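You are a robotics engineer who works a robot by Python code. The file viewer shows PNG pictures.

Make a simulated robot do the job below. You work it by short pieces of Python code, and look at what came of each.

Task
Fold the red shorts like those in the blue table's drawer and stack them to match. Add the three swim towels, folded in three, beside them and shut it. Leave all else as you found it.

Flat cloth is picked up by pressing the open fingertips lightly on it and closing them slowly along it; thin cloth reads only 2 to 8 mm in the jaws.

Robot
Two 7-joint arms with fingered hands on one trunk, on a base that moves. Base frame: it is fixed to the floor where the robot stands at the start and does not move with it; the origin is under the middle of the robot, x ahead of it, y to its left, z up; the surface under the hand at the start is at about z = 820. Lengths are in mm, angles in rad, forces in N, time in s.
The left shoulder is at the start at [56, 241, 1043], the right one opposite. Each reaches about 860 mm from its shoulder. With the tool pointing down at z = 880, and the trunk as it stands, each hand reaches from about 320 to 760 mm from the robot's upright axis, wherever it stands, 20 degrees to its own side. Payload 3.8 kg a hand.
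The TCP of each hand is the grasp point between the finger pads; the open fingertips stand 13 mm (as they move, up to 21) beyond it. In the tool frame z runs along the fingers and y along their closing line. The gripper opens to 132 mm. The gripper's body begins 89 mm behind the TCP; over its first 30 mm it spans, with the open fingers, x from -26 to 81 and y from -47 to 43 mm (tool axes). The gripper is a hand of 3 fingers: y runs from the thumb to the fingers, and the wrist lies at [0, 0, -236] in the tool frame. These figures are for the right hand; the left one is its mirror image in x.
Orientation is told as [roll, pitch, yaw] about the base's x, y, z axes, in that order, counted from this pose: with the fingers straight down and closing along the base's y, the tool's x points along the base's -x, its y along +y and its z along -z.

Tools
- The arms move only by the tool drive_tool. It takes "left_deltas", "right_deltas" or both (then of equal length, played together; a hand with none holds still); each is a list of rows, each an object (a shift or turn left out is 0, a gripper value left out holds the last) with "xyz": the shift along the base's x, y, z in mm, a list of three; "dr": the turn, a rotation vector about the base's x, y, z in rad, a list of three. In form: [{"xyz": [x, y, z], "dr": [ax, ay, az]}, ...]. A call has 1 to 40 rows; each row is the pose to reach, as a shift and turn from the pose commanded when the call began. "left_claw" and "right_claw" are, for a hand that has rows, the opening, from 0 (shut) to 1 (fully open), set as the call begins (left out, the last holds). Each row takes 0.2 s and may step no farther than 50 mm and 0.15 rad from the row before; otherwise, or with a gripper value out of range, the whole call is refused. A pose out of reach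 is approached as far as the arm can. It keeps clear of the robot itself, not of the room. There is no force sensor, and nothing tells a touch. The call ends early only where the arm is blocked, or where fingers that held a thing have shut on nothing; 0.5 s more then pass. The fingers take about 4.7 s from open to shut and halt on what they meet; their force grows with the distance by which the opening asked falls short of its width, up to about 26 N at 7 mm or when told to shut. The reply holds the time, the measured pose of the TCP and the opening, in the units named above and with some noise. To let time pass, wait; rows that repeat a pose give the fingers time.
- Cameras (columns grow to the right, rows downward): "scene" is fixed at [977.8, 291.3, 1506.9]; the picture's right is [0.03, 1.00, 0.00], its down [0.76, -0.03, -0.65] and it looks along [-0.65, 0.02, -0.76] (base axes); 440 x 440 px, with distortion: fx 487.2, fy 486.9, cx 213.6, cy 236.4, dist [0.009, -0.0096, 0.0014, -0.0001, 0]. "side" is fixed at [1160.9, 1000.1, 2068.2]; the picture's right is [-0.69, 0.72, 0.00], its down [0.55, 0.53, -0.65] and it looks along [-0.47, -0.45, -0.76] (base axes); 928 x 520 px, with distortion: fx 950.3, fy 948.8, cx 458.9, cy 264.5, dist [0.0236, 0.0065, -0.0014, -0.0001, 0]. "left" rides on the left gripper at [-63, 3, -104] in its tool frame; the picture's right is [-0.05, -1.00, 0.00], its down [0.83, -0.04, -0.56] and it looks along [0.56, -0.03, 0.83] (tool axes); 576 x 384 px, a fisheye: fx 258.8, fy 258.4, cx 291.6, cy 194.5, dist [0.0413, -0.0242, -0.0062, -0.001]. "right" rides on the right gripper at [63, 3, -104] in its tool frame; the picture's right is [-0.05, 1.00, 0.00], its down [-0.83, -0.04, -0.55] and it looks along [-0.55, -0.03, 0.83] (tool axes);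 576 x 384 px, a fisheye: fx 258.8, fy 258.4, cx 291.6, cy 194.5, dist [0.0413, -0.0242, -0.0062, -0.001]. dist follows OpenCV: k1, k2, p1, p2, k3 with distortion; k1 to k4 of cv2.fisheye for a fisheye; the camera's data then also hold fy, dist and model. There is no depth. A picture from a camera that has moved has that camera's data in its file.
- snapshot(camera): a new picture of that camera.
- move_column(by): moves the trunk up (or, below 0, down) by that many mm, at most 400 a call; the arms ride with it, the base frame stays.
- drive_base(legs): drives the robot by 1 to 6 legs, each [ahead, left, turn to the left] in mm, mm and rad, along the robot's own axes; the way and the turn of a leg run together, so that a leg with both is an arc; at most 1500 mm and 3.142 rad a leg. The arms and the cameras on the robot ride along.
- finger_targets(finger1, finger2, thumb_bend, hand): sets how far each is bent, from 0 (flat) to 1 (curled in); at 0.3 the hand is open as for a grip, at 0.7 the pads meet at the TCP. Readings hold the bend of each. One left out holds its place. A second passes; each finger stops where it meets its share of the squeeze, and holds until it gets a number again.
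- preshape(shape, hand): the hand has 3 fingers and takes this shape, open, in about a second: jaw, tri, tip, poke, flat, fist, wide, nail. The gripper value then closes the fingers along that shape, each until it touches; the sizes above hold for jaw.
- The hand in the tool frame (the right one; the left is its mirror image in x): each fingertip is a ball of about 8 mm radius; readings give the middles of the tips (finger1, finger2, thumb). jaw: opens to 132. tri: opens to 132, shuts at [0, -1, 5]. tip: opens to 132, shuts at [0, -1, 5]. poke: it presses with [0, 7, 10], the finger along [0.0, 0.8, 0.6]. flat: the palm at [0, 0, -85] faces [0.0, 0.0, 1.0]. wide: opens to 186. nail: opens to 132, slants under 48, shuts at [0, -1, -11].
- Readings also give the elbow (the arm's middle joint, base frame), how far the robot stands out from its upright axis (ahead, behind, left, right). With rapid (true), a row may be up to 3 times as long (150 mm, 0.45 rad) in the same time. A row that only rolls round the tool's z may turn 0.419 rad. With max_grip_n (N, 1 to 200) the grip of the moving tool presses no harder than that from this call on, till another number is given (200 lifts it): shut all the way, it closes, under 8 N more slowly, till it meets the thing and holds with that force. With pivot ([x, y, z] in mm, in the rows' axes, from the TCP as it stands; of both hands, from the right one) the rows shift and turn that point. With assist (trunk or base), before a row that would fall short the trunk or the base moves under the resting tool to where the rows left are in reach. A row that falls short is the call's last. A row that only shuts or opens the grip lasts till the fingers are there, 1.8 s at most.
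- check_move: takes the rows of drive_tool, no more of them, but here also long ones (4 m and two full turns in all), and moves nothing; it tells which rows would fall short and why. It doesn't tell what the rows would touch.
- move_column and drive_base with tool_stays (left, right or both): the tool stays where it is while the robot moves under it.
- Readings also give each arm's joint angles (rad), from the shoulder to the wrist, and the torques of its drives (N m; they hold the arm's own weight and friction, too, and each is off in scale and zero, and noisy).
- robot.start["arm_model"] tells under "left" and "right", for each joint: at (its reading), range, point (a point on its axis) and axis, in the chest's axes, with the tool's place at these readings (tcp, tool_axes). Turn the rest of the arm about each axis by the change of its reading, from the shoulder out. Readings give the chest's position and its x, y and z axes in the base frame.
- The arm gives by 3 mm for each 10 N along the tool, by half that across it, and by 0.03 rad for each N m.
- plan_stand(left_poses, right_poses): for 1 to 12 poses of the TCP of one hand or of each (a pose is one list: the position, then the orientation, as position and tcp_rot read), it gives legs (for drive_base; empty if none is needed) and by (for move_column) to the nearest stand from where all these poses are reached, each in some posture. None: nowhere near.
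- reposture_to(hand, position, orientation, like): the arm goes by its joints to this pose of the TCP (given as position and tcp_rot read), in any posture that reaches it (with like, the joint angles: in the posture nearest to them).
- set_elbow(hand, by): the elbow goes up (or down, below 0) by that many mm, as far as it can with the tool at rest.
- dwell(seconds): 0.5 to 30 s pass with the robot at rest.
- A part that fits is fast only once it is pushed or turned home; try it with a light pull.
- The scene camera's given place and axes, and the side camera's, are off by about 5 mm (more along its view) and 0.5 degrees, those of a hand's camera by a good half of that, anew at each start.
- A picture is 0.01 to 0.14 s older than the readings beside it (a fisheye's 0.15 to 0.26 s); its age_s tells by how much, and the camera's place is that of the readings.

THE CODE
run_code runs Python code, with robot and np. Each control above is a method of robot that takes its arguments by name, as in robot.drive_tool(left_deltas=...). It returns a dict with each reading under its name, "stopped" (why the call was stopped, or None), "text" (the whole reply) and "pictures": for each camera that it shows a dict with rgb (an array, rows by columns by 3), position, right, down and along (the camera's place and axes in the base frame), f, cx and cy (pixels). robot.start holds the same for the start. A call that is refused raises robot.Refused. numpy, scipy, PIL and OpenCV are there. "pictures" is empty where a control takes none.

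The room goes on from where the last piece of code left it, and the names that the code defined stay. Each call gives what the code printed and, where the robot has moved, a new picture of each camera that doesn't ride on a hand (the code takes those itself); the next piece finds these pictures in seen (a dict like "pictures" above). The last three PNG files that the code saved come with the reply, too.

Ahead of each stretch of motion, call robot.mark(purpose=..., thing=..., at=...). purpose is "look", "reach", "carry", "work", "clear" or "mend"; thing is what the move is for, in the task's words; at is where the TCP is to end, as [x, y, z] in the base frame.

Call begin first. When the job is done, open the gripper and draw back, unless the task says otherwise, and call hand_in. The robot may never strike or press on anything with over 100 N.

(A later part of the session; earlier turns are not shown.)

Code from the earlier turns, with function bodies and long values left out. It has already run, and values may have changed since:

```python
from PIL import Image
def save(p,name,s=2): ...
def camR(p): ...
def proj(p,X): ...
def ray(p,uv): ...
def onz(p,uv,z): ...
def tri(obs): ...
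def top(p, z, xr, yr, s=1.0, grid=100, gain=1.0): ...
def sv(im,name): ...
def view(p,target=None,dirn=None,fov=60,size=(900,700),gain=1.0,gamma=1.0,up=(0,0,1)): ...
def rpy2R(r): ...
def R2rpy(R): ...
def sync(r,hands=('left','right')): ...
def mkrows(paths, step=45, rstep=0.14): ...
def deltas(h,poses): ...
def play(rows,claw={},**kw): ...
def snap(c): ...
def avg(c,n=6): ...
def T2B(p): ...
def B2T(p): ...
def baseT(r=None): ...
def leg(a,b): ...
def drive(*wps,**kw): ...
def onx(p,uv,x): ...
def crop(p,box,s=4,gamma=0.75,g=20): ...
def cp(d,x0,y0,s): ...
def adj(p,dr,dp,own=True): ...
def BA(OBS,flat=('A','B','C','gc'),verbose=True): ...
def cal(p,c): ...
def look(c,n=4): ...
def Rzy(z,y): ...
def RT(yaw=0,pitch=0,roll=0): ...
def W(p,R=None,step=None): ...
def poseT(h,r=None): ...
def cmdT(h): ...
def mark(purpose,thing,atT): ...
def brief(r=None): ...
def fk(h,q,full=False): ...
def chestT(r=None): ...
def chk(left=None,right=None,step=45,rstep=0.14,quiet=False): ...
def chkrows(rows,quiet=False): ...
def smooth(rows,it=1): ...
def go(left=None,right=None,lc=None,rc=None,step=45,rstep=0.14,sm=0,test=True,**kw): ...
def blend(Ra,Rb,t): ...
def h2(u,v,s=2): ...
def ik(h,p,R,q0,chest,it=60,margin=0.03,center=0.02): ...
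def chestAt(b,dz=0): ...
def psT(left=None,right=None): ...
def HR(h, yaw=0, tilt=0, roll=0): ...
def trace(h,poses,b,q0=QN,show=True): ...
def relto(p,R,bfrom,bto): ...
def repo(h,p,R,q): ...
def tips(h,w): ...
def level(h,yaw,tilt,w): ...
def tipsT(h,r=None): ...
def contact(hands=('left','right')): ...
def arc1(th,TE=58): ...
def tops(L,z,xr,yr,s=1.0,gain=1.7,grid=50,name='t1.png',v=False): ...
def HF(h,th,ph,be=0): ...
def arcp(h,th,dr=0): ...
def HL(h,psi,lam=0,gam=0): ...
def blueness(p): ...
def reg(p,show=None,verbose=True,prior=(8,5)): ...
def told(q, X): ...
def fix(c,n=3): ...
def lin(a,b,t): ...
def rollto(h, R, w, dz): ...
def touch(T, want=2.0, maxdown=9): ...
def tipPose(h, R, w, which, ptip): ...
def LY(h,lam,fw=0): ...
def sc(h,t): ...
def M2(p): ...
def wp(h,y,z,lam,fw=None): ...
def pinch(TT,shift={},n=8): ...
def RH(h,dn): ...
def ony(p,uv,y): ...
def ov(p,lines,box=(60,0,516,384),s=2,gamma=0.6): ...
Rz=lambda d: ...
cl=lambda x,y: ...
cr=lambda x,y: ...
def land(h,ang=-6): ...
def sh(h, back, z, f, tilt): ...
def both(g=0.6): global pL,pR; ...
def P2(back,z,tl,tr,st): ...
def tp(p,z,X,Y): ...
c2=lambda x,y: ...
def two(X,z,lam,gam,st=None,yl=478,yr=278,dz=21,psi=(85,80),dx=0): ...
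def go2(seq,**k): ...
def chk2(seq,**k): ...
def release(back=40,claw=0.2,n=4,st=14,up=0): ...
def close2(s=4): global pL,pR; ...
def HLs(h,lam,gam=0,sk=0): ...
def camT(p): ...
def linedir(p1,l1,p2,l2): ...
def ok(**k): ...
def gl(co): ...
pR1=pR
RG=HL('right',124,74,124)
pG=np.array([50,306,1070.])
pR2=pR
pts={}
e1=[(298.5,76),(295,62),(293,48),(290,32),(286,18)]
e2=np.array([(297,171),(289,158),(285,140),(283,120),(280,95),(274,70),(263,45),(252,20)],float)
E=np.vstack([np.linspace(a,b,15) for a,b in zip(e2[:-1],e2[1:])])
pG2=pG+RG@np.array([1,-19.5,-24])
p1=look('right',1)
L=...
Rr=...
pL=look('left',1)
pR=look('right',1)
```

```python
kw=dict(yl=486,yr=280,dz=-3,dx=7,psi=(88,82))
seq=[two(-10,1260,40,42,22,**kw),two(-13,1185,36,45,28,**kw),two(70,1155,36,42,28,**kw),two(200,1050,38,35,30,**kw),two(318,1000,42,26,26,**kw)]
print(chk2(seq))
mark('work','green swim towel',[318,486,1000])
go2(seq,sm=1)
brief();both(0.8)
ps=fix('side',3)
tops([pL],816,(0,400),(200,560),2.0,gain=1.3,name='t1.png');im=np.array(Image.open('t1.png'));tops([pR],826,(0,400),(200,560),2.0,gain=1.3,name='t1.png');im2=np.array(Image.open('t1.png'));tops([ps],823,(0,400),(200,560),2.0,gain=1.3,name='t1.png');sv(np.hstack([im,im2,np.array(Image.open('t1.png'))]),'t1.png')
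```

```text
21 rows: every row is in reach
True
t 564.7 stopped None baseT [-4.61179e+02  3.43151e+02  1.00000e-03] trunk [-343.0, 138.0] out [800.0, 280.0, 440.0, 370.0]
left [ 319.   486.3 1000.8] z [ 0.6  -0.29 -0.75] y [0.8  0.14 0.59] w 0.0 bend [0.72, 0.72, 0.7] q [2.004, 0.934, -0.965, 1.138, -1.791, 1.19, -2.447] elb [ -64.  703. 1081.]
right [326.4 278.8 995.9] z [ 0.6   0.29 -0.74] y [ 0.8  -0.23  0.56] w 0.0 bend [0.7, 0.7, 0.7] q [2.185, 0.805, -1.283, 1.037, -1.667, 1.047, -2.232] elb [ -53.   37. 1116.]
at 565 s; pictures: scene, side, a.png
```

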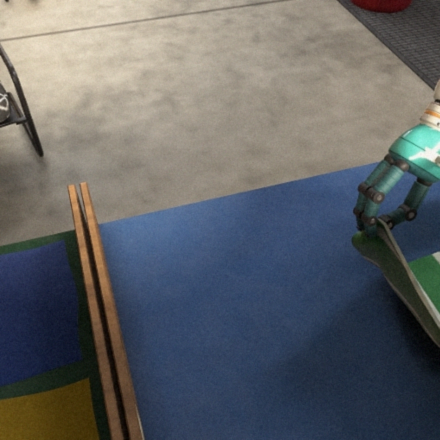

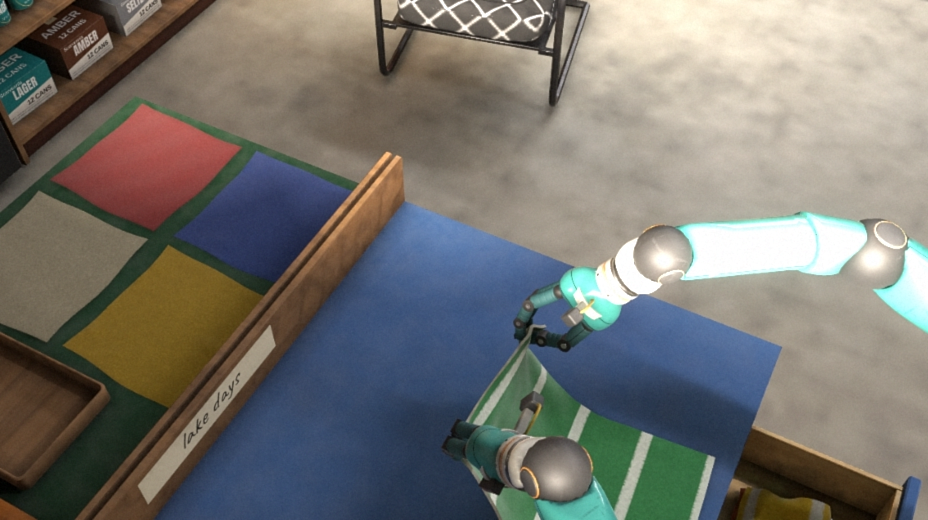

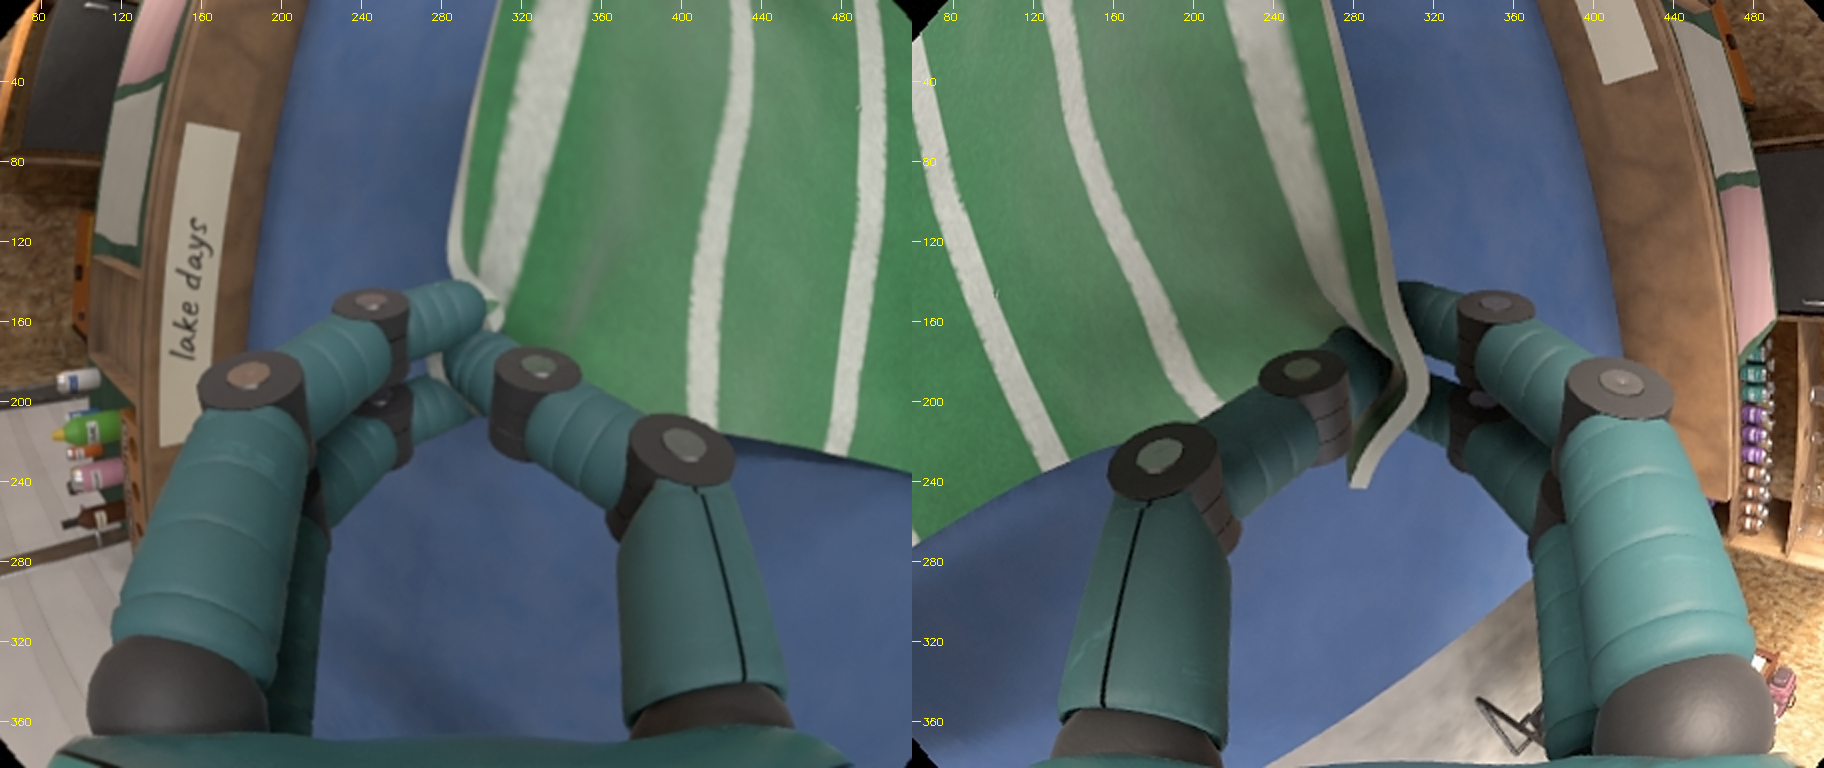

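```python
sv(np.hstack([top(p,z,(0,400),(200,560),1.8,grid=50,gain=1.3) for p,z in ((pL,816),(pR,826),(ps,823))]),'t5.png')
```

```text
at 565 s; pictures: t5.png
```

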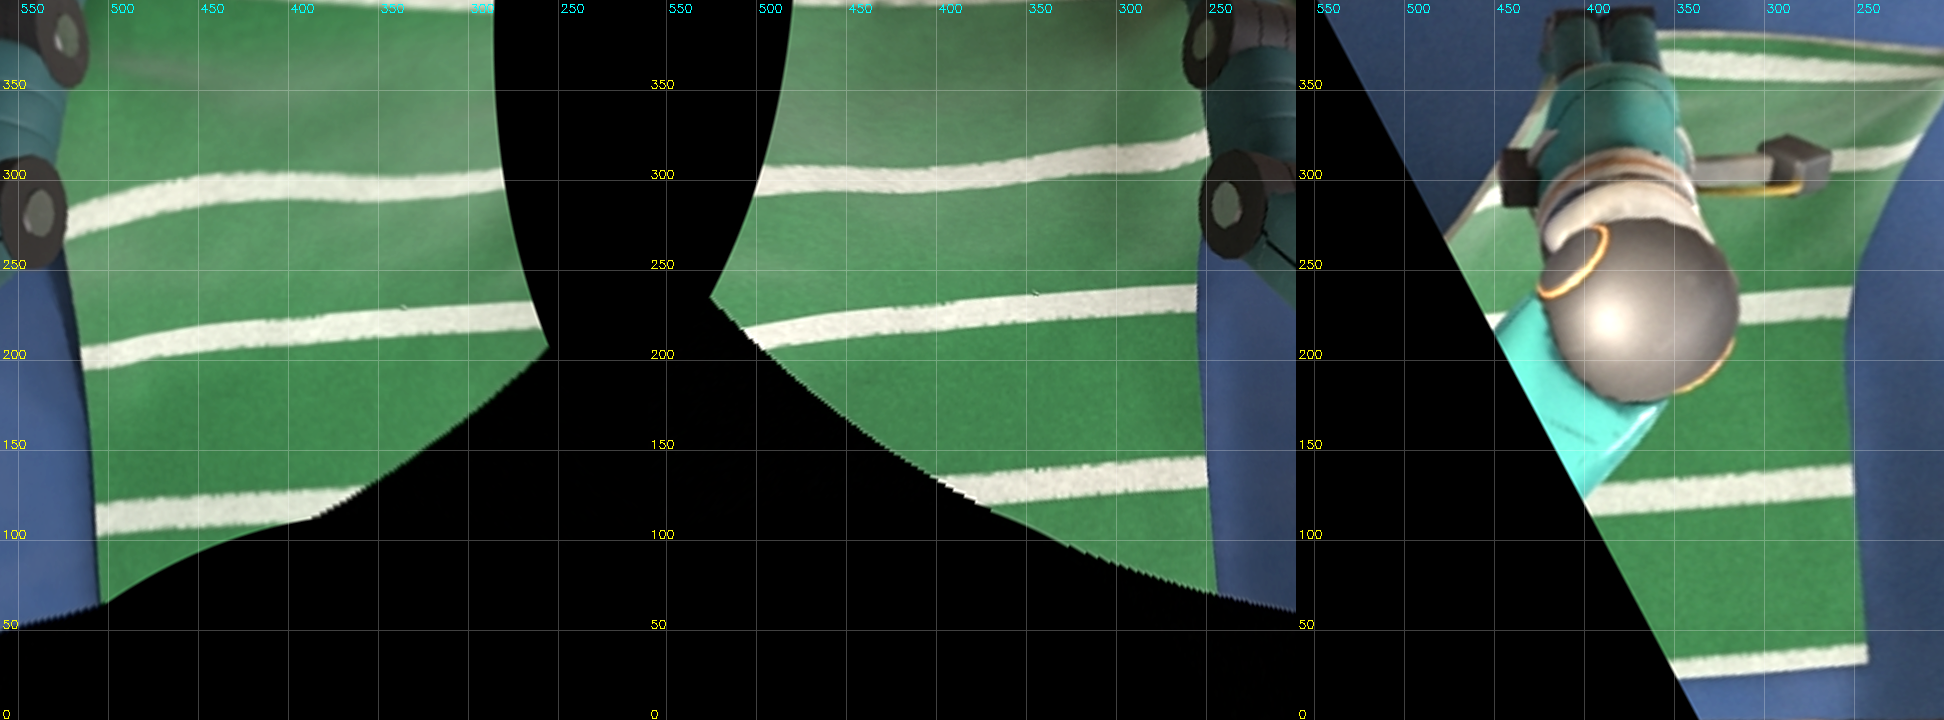

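```python
go(left=[W([333,486,1020],HL('left',88,45,26),12)],right=[W([328,280,998],HL('right',82,42,26),12)])
both(0.8);ps=fix('side',3)
sv(np.hstack([top(p,z,(0,400),(200,560),1.8,grid=50,gain=1.3) for p,z in ((pL,816),(pR,826),(ps,823))]),'t5.png')
```

```text
at 566 s; pictures: scene, side, a.png, t5.png
```

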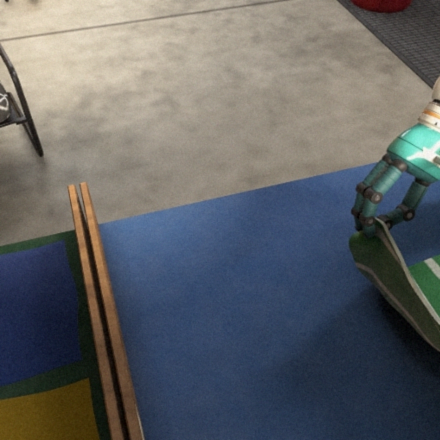

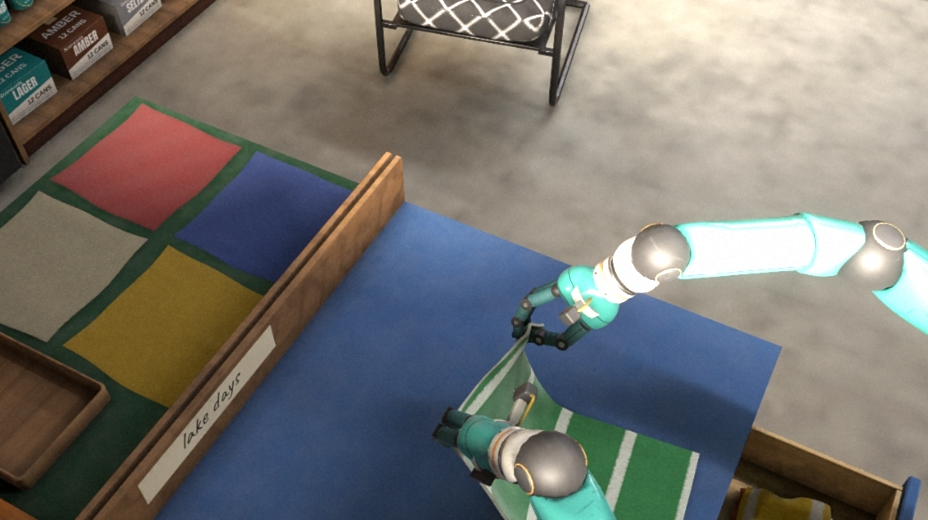

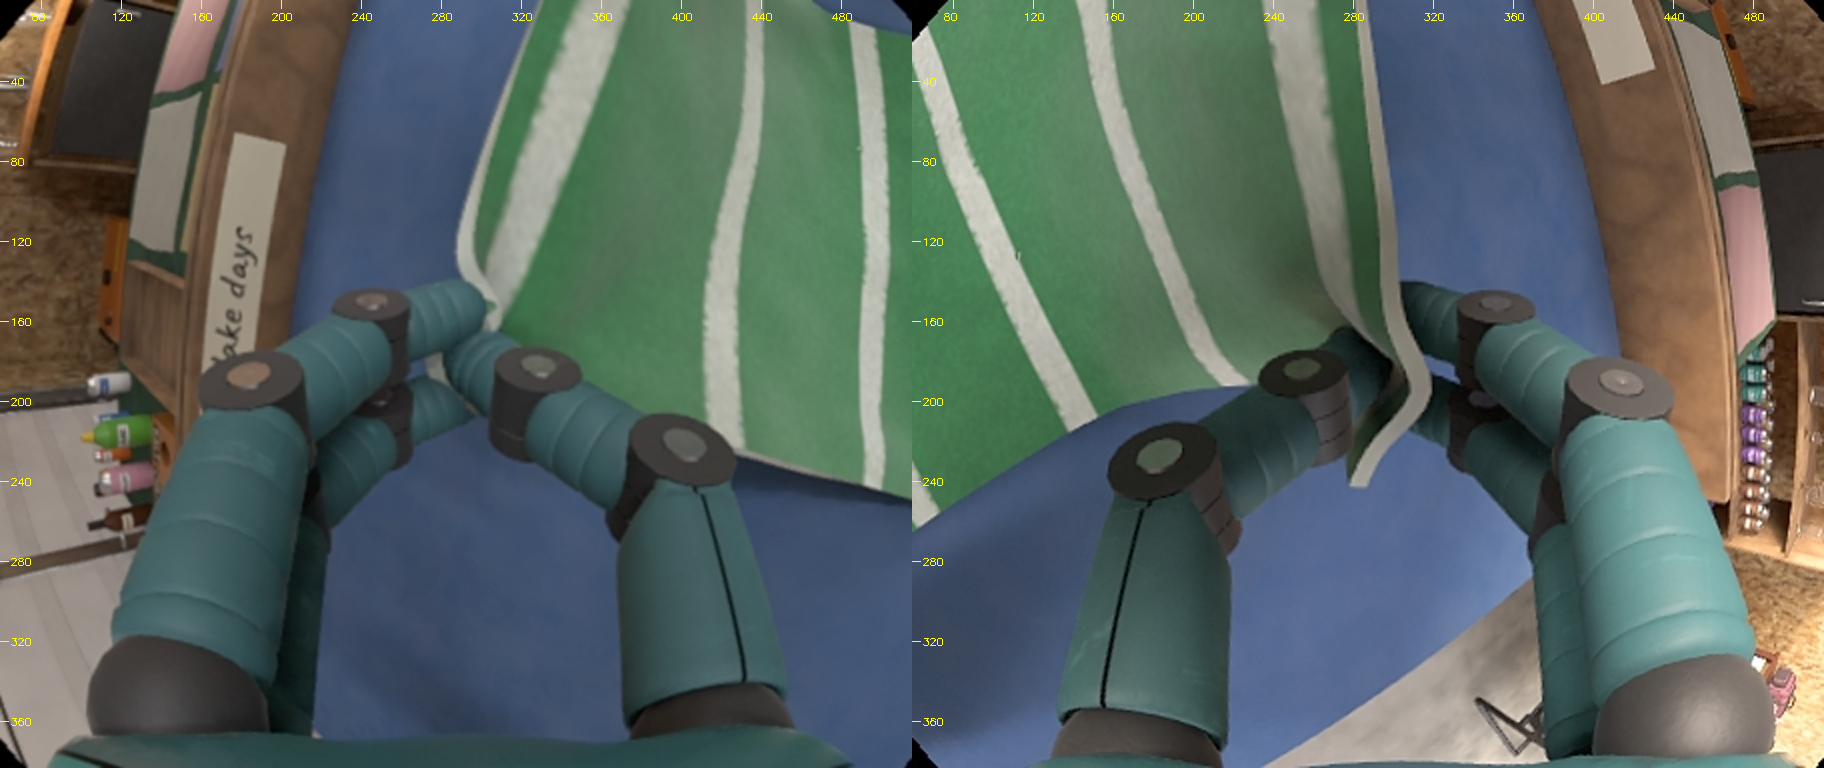

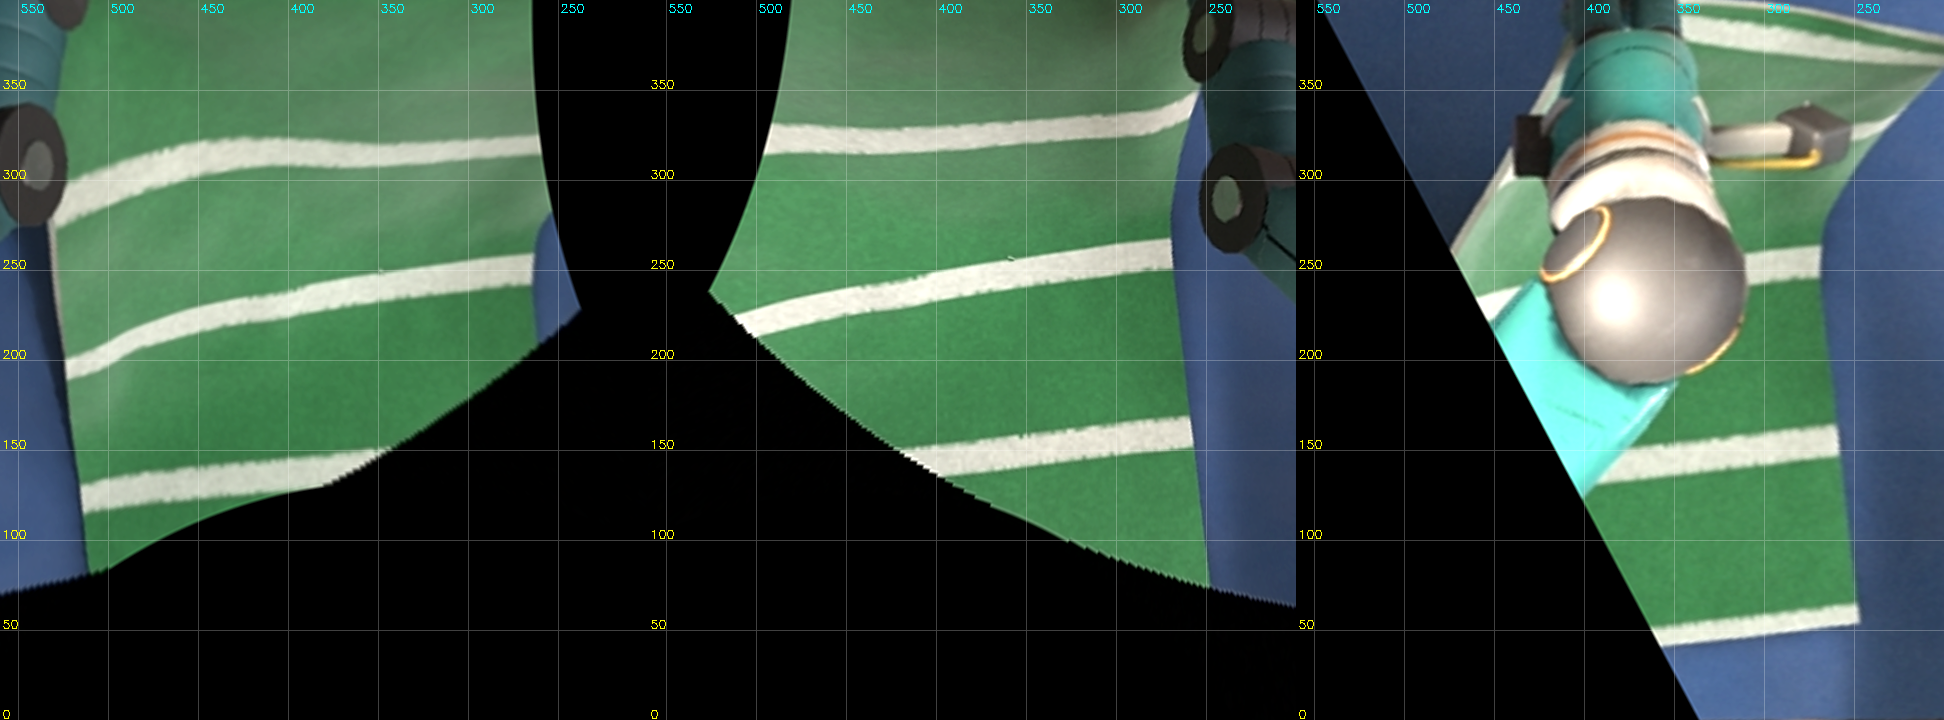

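```python
def HLk(h,psi,lam,gam,sk=6.5): return Rz(sk)@HL(h,psi,lam,gam)
L=[W([292,497,950],HL('left',86,45,30),25),W([240,502,890],HLk('left',90,45,46),25),W([193,502,850],HLk('left',90,45,55),16)]
Rr=[W([318,291,940],HL('right',85,40,28),25),W([280,293,888],HLk('right',86,37,20),25),W([244,294,858],HLk('right',86,34,18),16)]
for a,b in zip(L,Rr): print(np.linalg.norm(a[0]-b[0]))
print(chk(left=L,right=Rr))
mark('work','green swim towel',[193,502,850])
go(left=L,right=Rr,sm=1)
brief();both(0.8)
sv(np.hstack([top(pL,820,(50,400),(380,560),2.6,grid=50,gain=1.3),top(pR,830,(50,400),(220,400),2.6,grid=50,gain=1.3)]),'t5.png')
```

```text
207.87496241731475
212.80272554645538
214.31052237349436
12 rows: every row is in reach
True
t 569.3 stopped None baseT [-4.61082e+02  3.43124e+02  1.00000e-03] trunk [-343.0, 138.0] out [720.0, 280.0, 550.0, 410.0]
left [194.2 501.9 851.2] z [ 0.47 -0.53 -0.71] y [0.88 0.24 0.4 ] w 0.0 bend [0.72, 0.72, 0.7] q [1.485, 1.244, -0.855, 1.714, -1.625, 0.859, -2.264] elb [-147.  818. 1000.]
right [245.4 292.9 857.2] z [ 0.51  0.24 -0.83] y [ 0.85 -0.02  0.52] w 0.0 bend [0.7, 0.7, 0.7] q [2.054, 0.89, -1.431, 1.456, -1.833, 0.995, -2.051] elb [ -57.    2. 1077.]
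at 569 s; pictures: scene, side, a.png, t5.png
```

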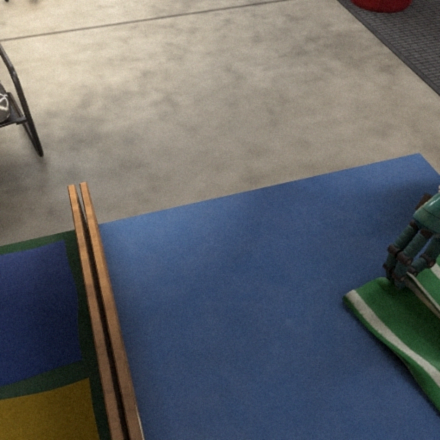

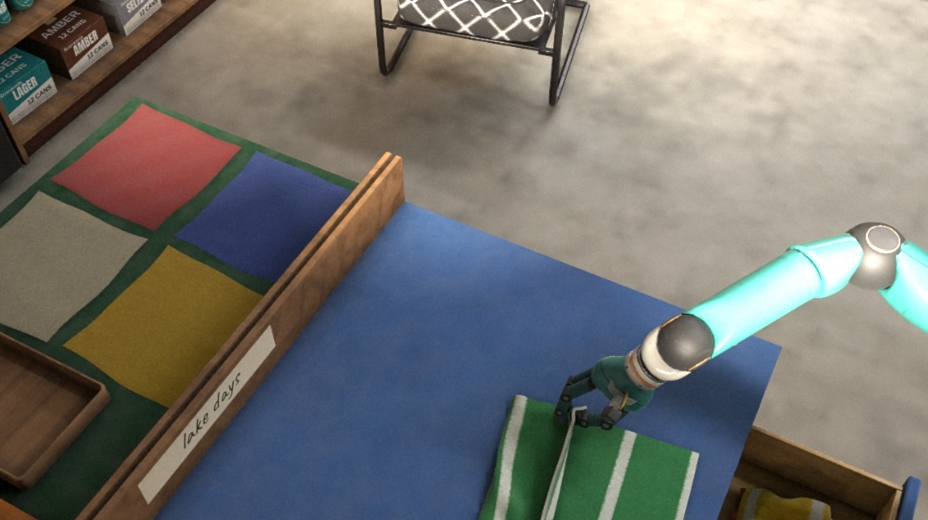

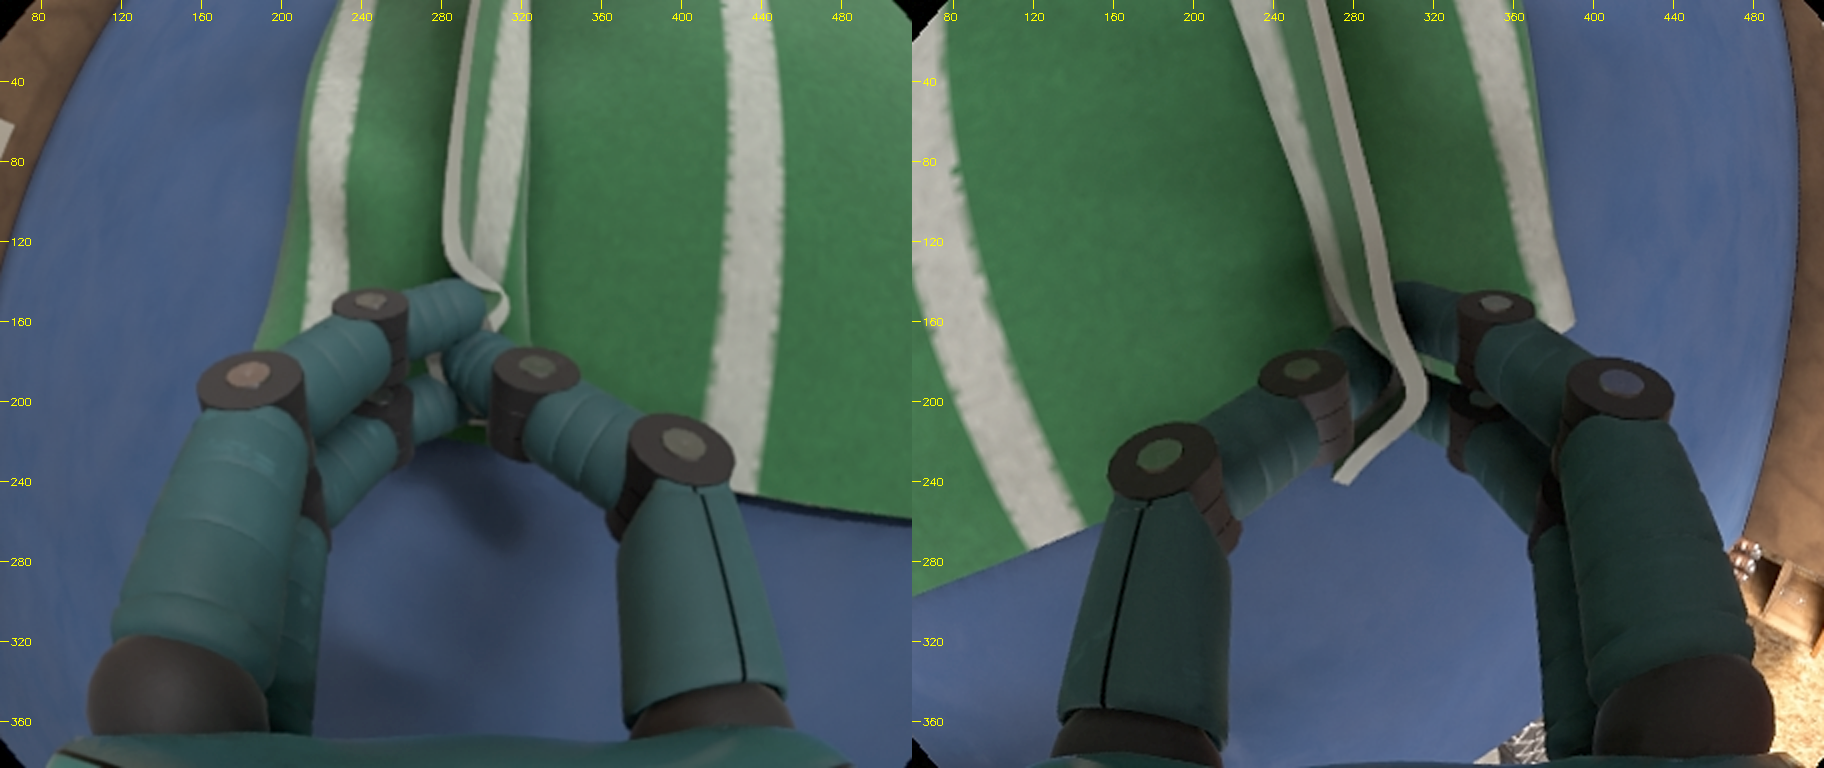

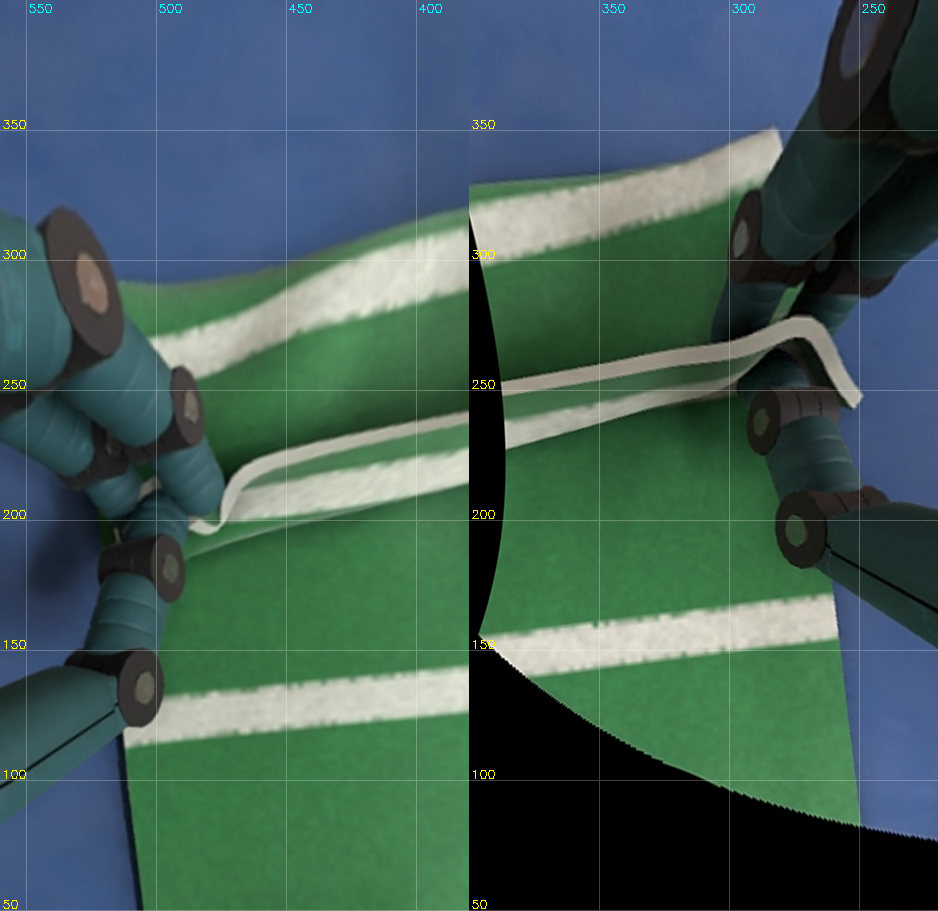

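```python
RLk=HLk('left',90,45,50);RRk=HLk('right',86,36,18)
L=[W([245,503,900],RLk,25),W([300,504,925],HLk('left',90,45,38),25),W([295,504,890],HLk('left',90,45,38),18),W([255,504,864],RLk,18),W([222,504,850],RLk,14)]
Rr=[W([275,294,900],RRk,25),W([318,296,930],HLk('right',86,40,18),25),W([315,296,897],HLk('right',86,40,18),18),W([277,295,872],RRk,18),W([245,294,858],RRk,14)]
for a,b in zip(L,Rr): print(np.linalg.norm(a[0]-b[0]))
print(chk(left=L,right=Rr))
mark('mend','green swim towel',[222,504,850])
go(left=L,right=Rr,sm=1)
brief();both(0.8)
sv(np.hstack([top(pL,825,(50,400),(380,560),2.6,grid=50,gain=1.3),top(pR,835,(50,400),(220,400),2.6,grid=50,gain=1.3)]),'t5.png')
```

```text
211.14213222376995
208.83725721240458
209.07654100831118
210.30691857378352
211.4071900385604
14 rows: every row is in reach
True
t 572.7 stopped None baseT [-4.61082e+02  3.43124e+02  1.00000e-03] trunk [-343.0, 138.0] out [730.0, 280.0, 530.0, 420.0]
left [222.8 503.7 850.5] z [ 0.51 -0.49 -0.71] y [0.86 0.24 0.46] w 0.0 bend [0.72, 0.72, 0.7] q [1.536, 1.196, -0.895, 1.637, -1.703, 0.859, -2.257] elb [-133.  804. 1000.]
right [247.  293.  856.3] z [ 0.53  0.25 -0.81] y [ 0.84 -0.03  0.54] w 0.0 bend [0.7, 0.7, 0.7] q [2.033, 0.901, -1.417, 1.482, -1.883, 0.974, -2.014] elb [ -59.   -3. 1073.]
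at 573 s; pictures: scene, side, a.png, t5.png
```

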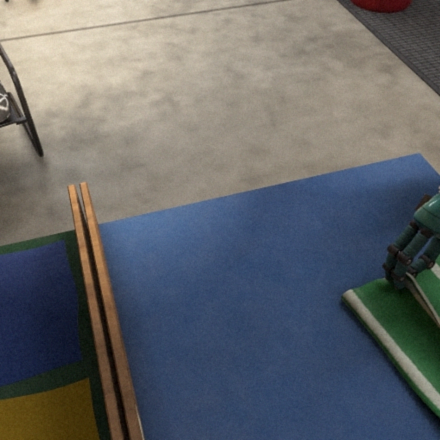

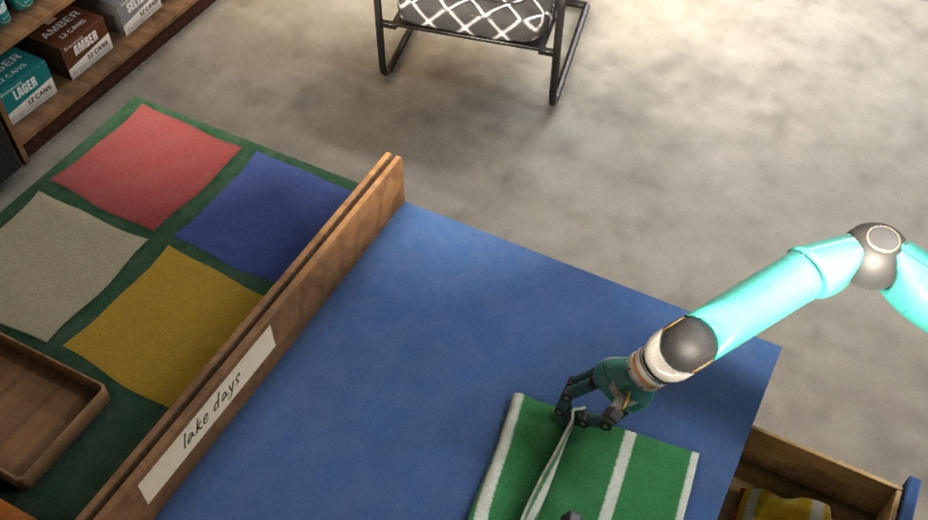

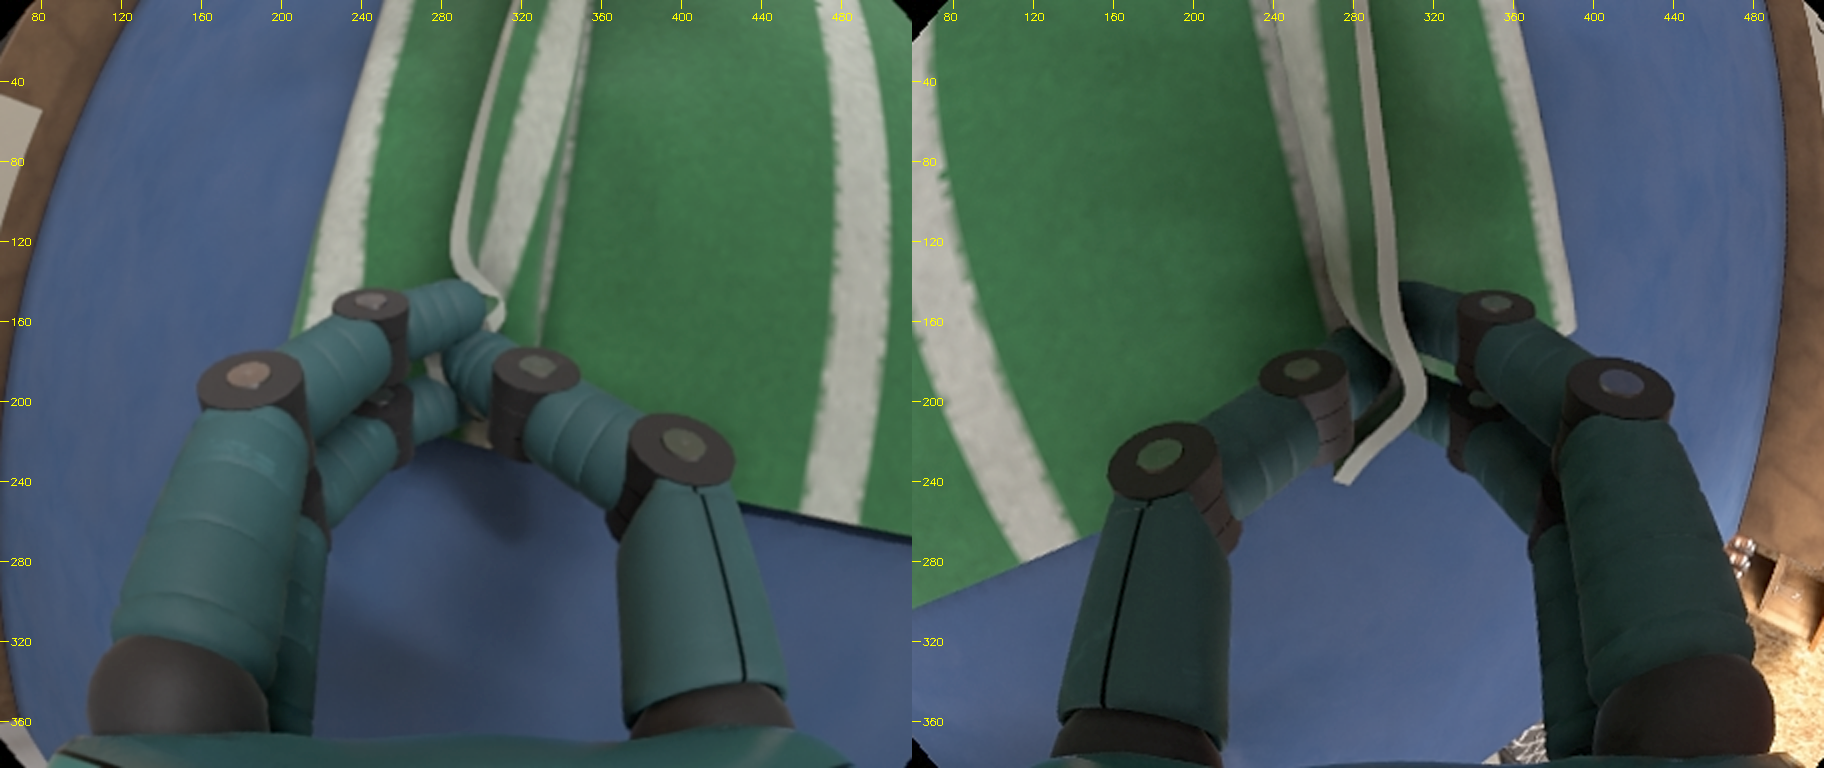

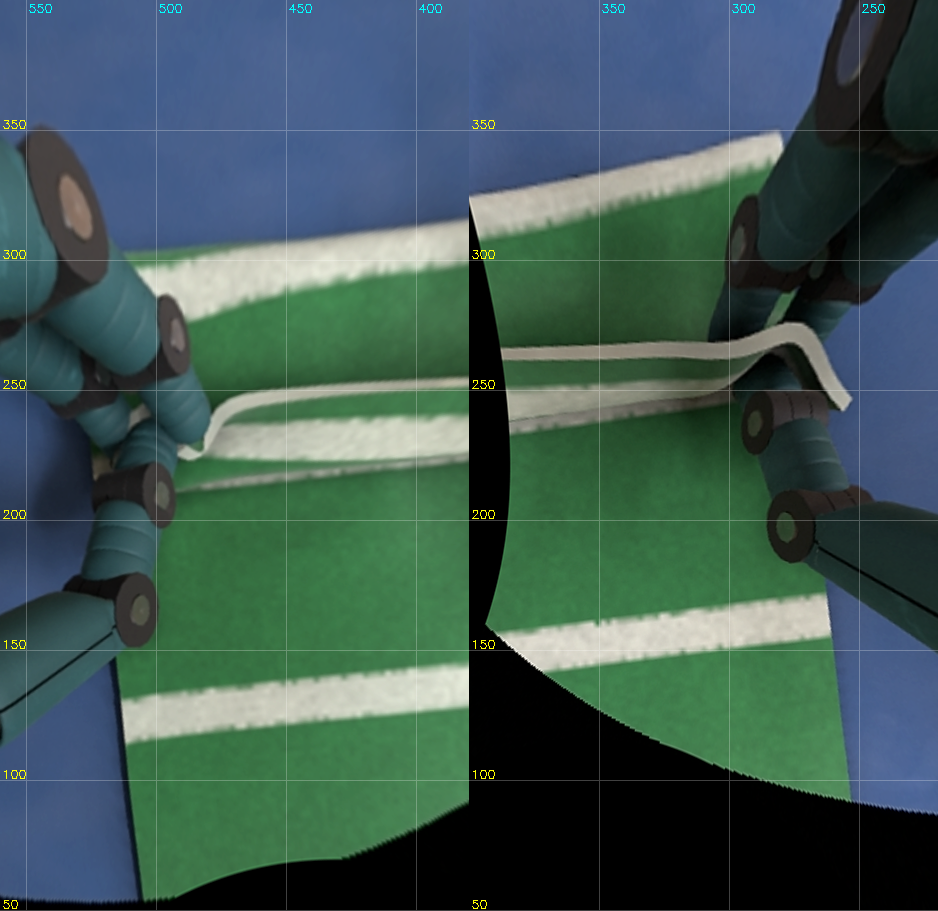

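```python
mark('clear','green swim towel',[170,500,882])
H={h:cmdT(h) for h in ('left','right')}
u=np.array([0.994,0.113,0]);v=np.array([-0.113,0.994,0]);zz=np.array([0,0,1.])
play({h:[W(H[h][0]-u*1.5*(i+1)+zz*0.5*(i+1),H[h][1]) for i in range(4)] for h in H},{h:0.16 for h in H})
go(left=[W(H['left'][0]-u*28+v*4+zz*12,H['left'][1],12),W(H['left'][0]-u*54+v*4+zz*32,HLk('left',90,32,42),18)],right=[W(H['right'][0]-u*28-v*4+zz*12,H['right'][1],12),W(H['right'][0]-u*54-v*4+zz*32,HLk('right',87,27,18),18)],sm=1)
w=42
RNL,oL=rollto('left',HR('left',-83.5,0,0),w,3.2);RNR,oR=rollto('right',HR('right',96.5,0,0),w,3.2)
TT={'left':[np.array([22,503,814-oL.min()])+19*u-24*v,RNL],'right':[np.array([60,248,823.5-oR.min()])+19*u+24*v,RNR]}
mark('reach','green swim towel',TT['left'][0])
go(left=[W(TT['left'][0]+[8,0,50],RNL,30)],right=[W(TT['right'][0]+[8,0,50],RNR,30)],lc=w/132,rc=w/132)
brief();both(0.9)
sv(np.hstack([top(pL,817,(-20,380),(380,560),2.4,grid=50,gain=1.3),top(pR,826,(-20,380),(220,400),2.4,grid=50,gain=1.3)]),'t5.png');print(TT['left'][0],TT['right'][0])
```

```text
t 576.9 stopped None baseT [-4.61082e+02  3.43124e+02  1.00000e-03] trunk [-343.0, 138.0] out [600.0, 280.0, 470.0, 400.0]
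left [ 52.8 481.2 879.3] z [ 0.08  0.01 -1.  ] y [0.99 0.11 0.08] w 42.0 bend [0.57, 0.57, 0.57] q [1.911, 1.077, -1.07, 1.88, -1.548, 1.712, -1.794] elb [ -86.  748. 1066.]
right [ 85.9 273.1 886.7] z [ 0.07  0.01 -1.  ] y [0.99 0.11 0.07] w 41.6 bend [0.58, 0.57, 0.57] q [2.204, 0.922, -1.421, 1.648, -1.407, 1.511, -2.047] elb [ -64.    4. 1124.]
[ 43.598      481.291      828.16056939] [ 76.174      274.003      837.66056939]
at 577 s; pictures: scene, side, a.png, t5.png
```

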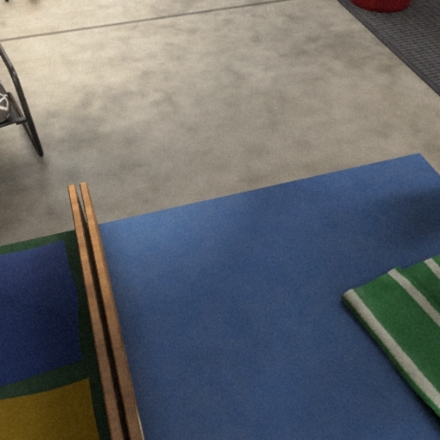

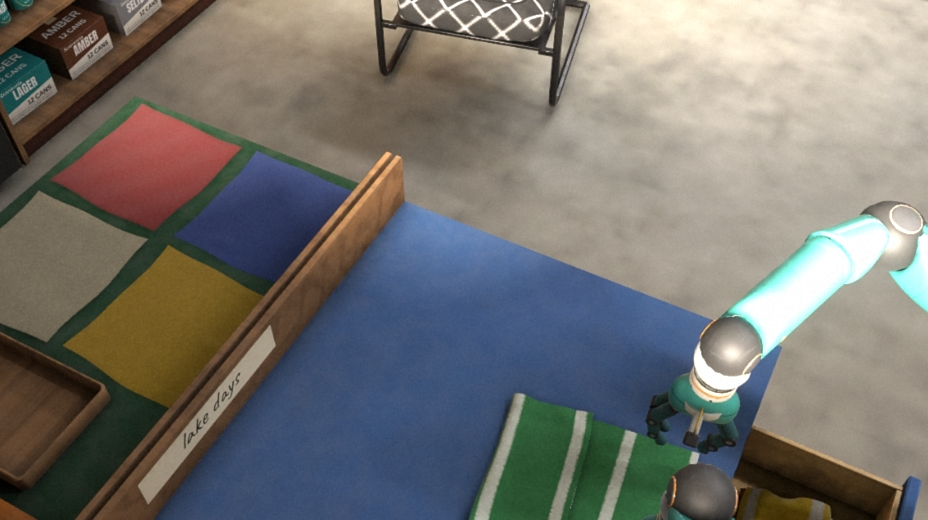

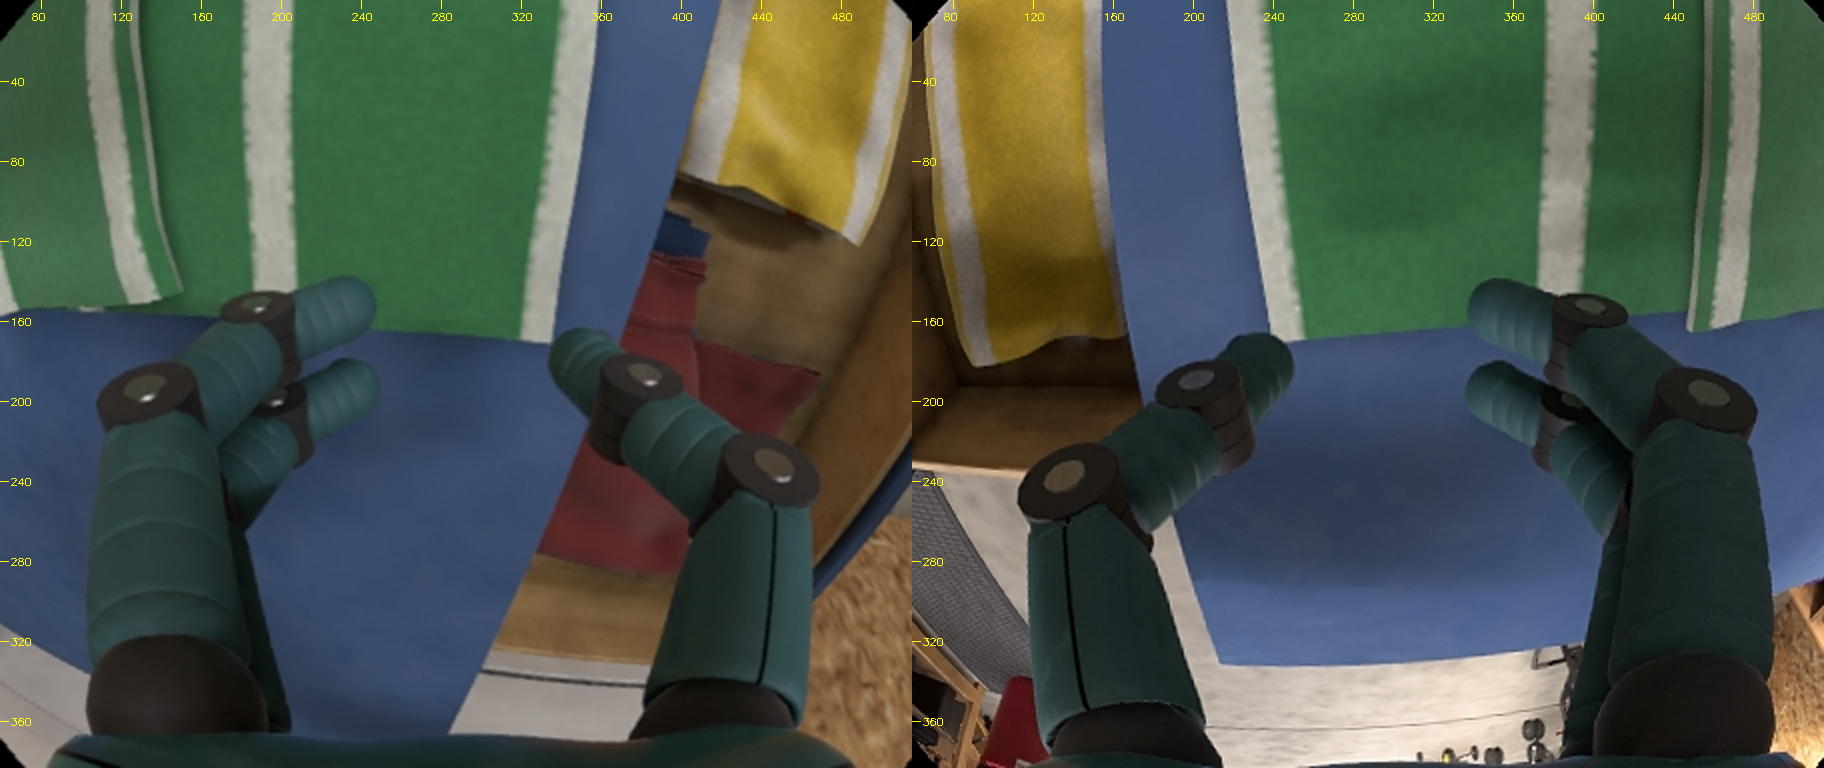

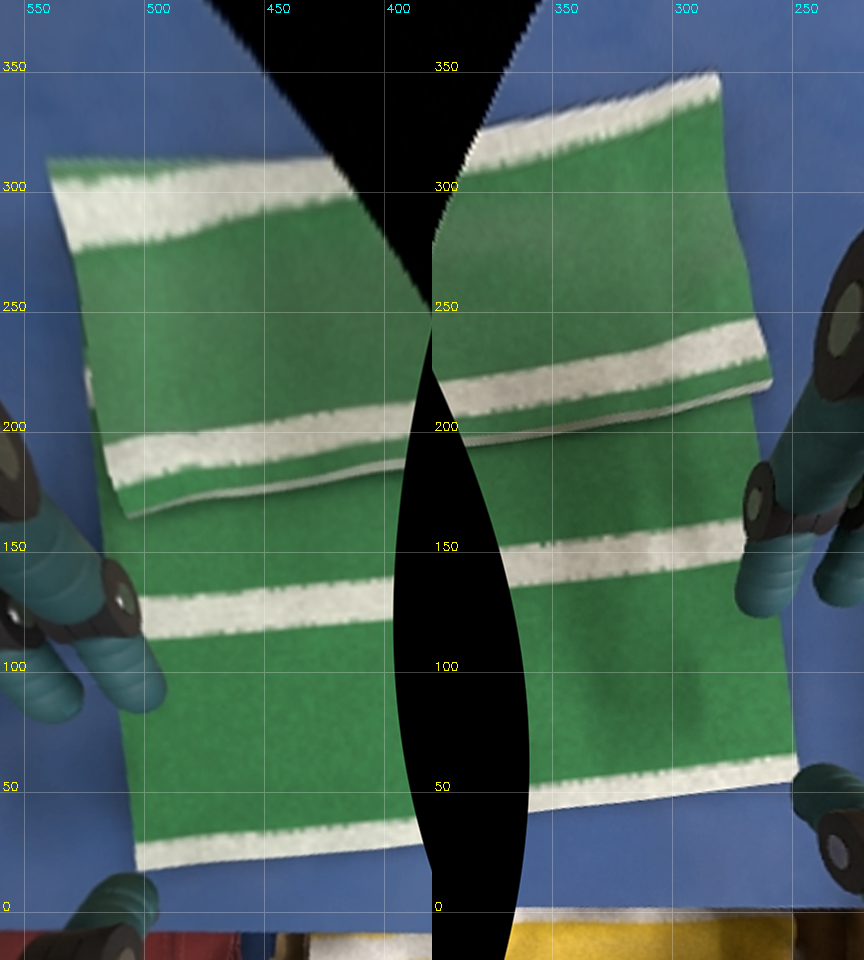

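```python
TT['left'][0][:2]=[38.5,480];TT['right'][0][:2]=[70,274]
go(left=[W(TT['left'][0]+[0,0,12],RNL,20),W(*TT['left'],7)],right=[W(TT['right'][0]+[0,0,12],RNR,20),W(*TT['right'],7)])
touch(TT)
pinch(TT,{'left':8*u,'right':8*u},n=9)
im1=close2()
bl=np.array([38.5,480,0])+8*u;br=np.array([70,274,0])+8*u
mark('work','green swim towel',bl+55*u+912*zz)
go(left=[W(bl+u+848*zz,RNL,10),W(bl+18*u+880*zz,HLk('left',90,8,15),22),W(bl+55*u+915*zz,HLk('left',90,14,20),25)],
   right=[W(br+u+857*zz,RNR,10),W(br+18*u+889*zz,HLk('right',90,8,8),22),W(br+55*u+924*zz,HLk('right',90,14,10),25)],sm=1)
brief();both(0.9);sv(im1,'b.png')
```

```text
{'left': (array([ 38.5, 480. , 828.2]), np.float64(2.6)), 'right': (array([ 70. , 274. , 837.7]), np.float64(1.5))}
t 582.6 stopped None baseT [-4.61082e+02  3.43124e+02  1.00000e-03] trunk [-343.0, 138.0] out [630.0, 280.0, 480.0, 400.0]
left [102.1 487.1 915.5] z [ 0.23 -0.05 -0.97] y [0.97 0.12 0.23] w 0.0 bend [0.71, 0.71, 0.7] q [1.93, 1.108, -1.018, 1.822, -1.637, 1.651, -1.88] elb [ -92.  755. 1076.]
right [134.2 280.8 922.9] z [ 0.23  0.07 -0.97] y [0.97 0.11 0.24] w 2.0 bend [0.69, 0.7, 0.7] q [2.241, 0.927, -1.398, 1.585, -1.499, 1.445, -2.098] elb [ -67.    4. 1136.]
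at 583 s; pictures: scene, side, a.png, b.png
```

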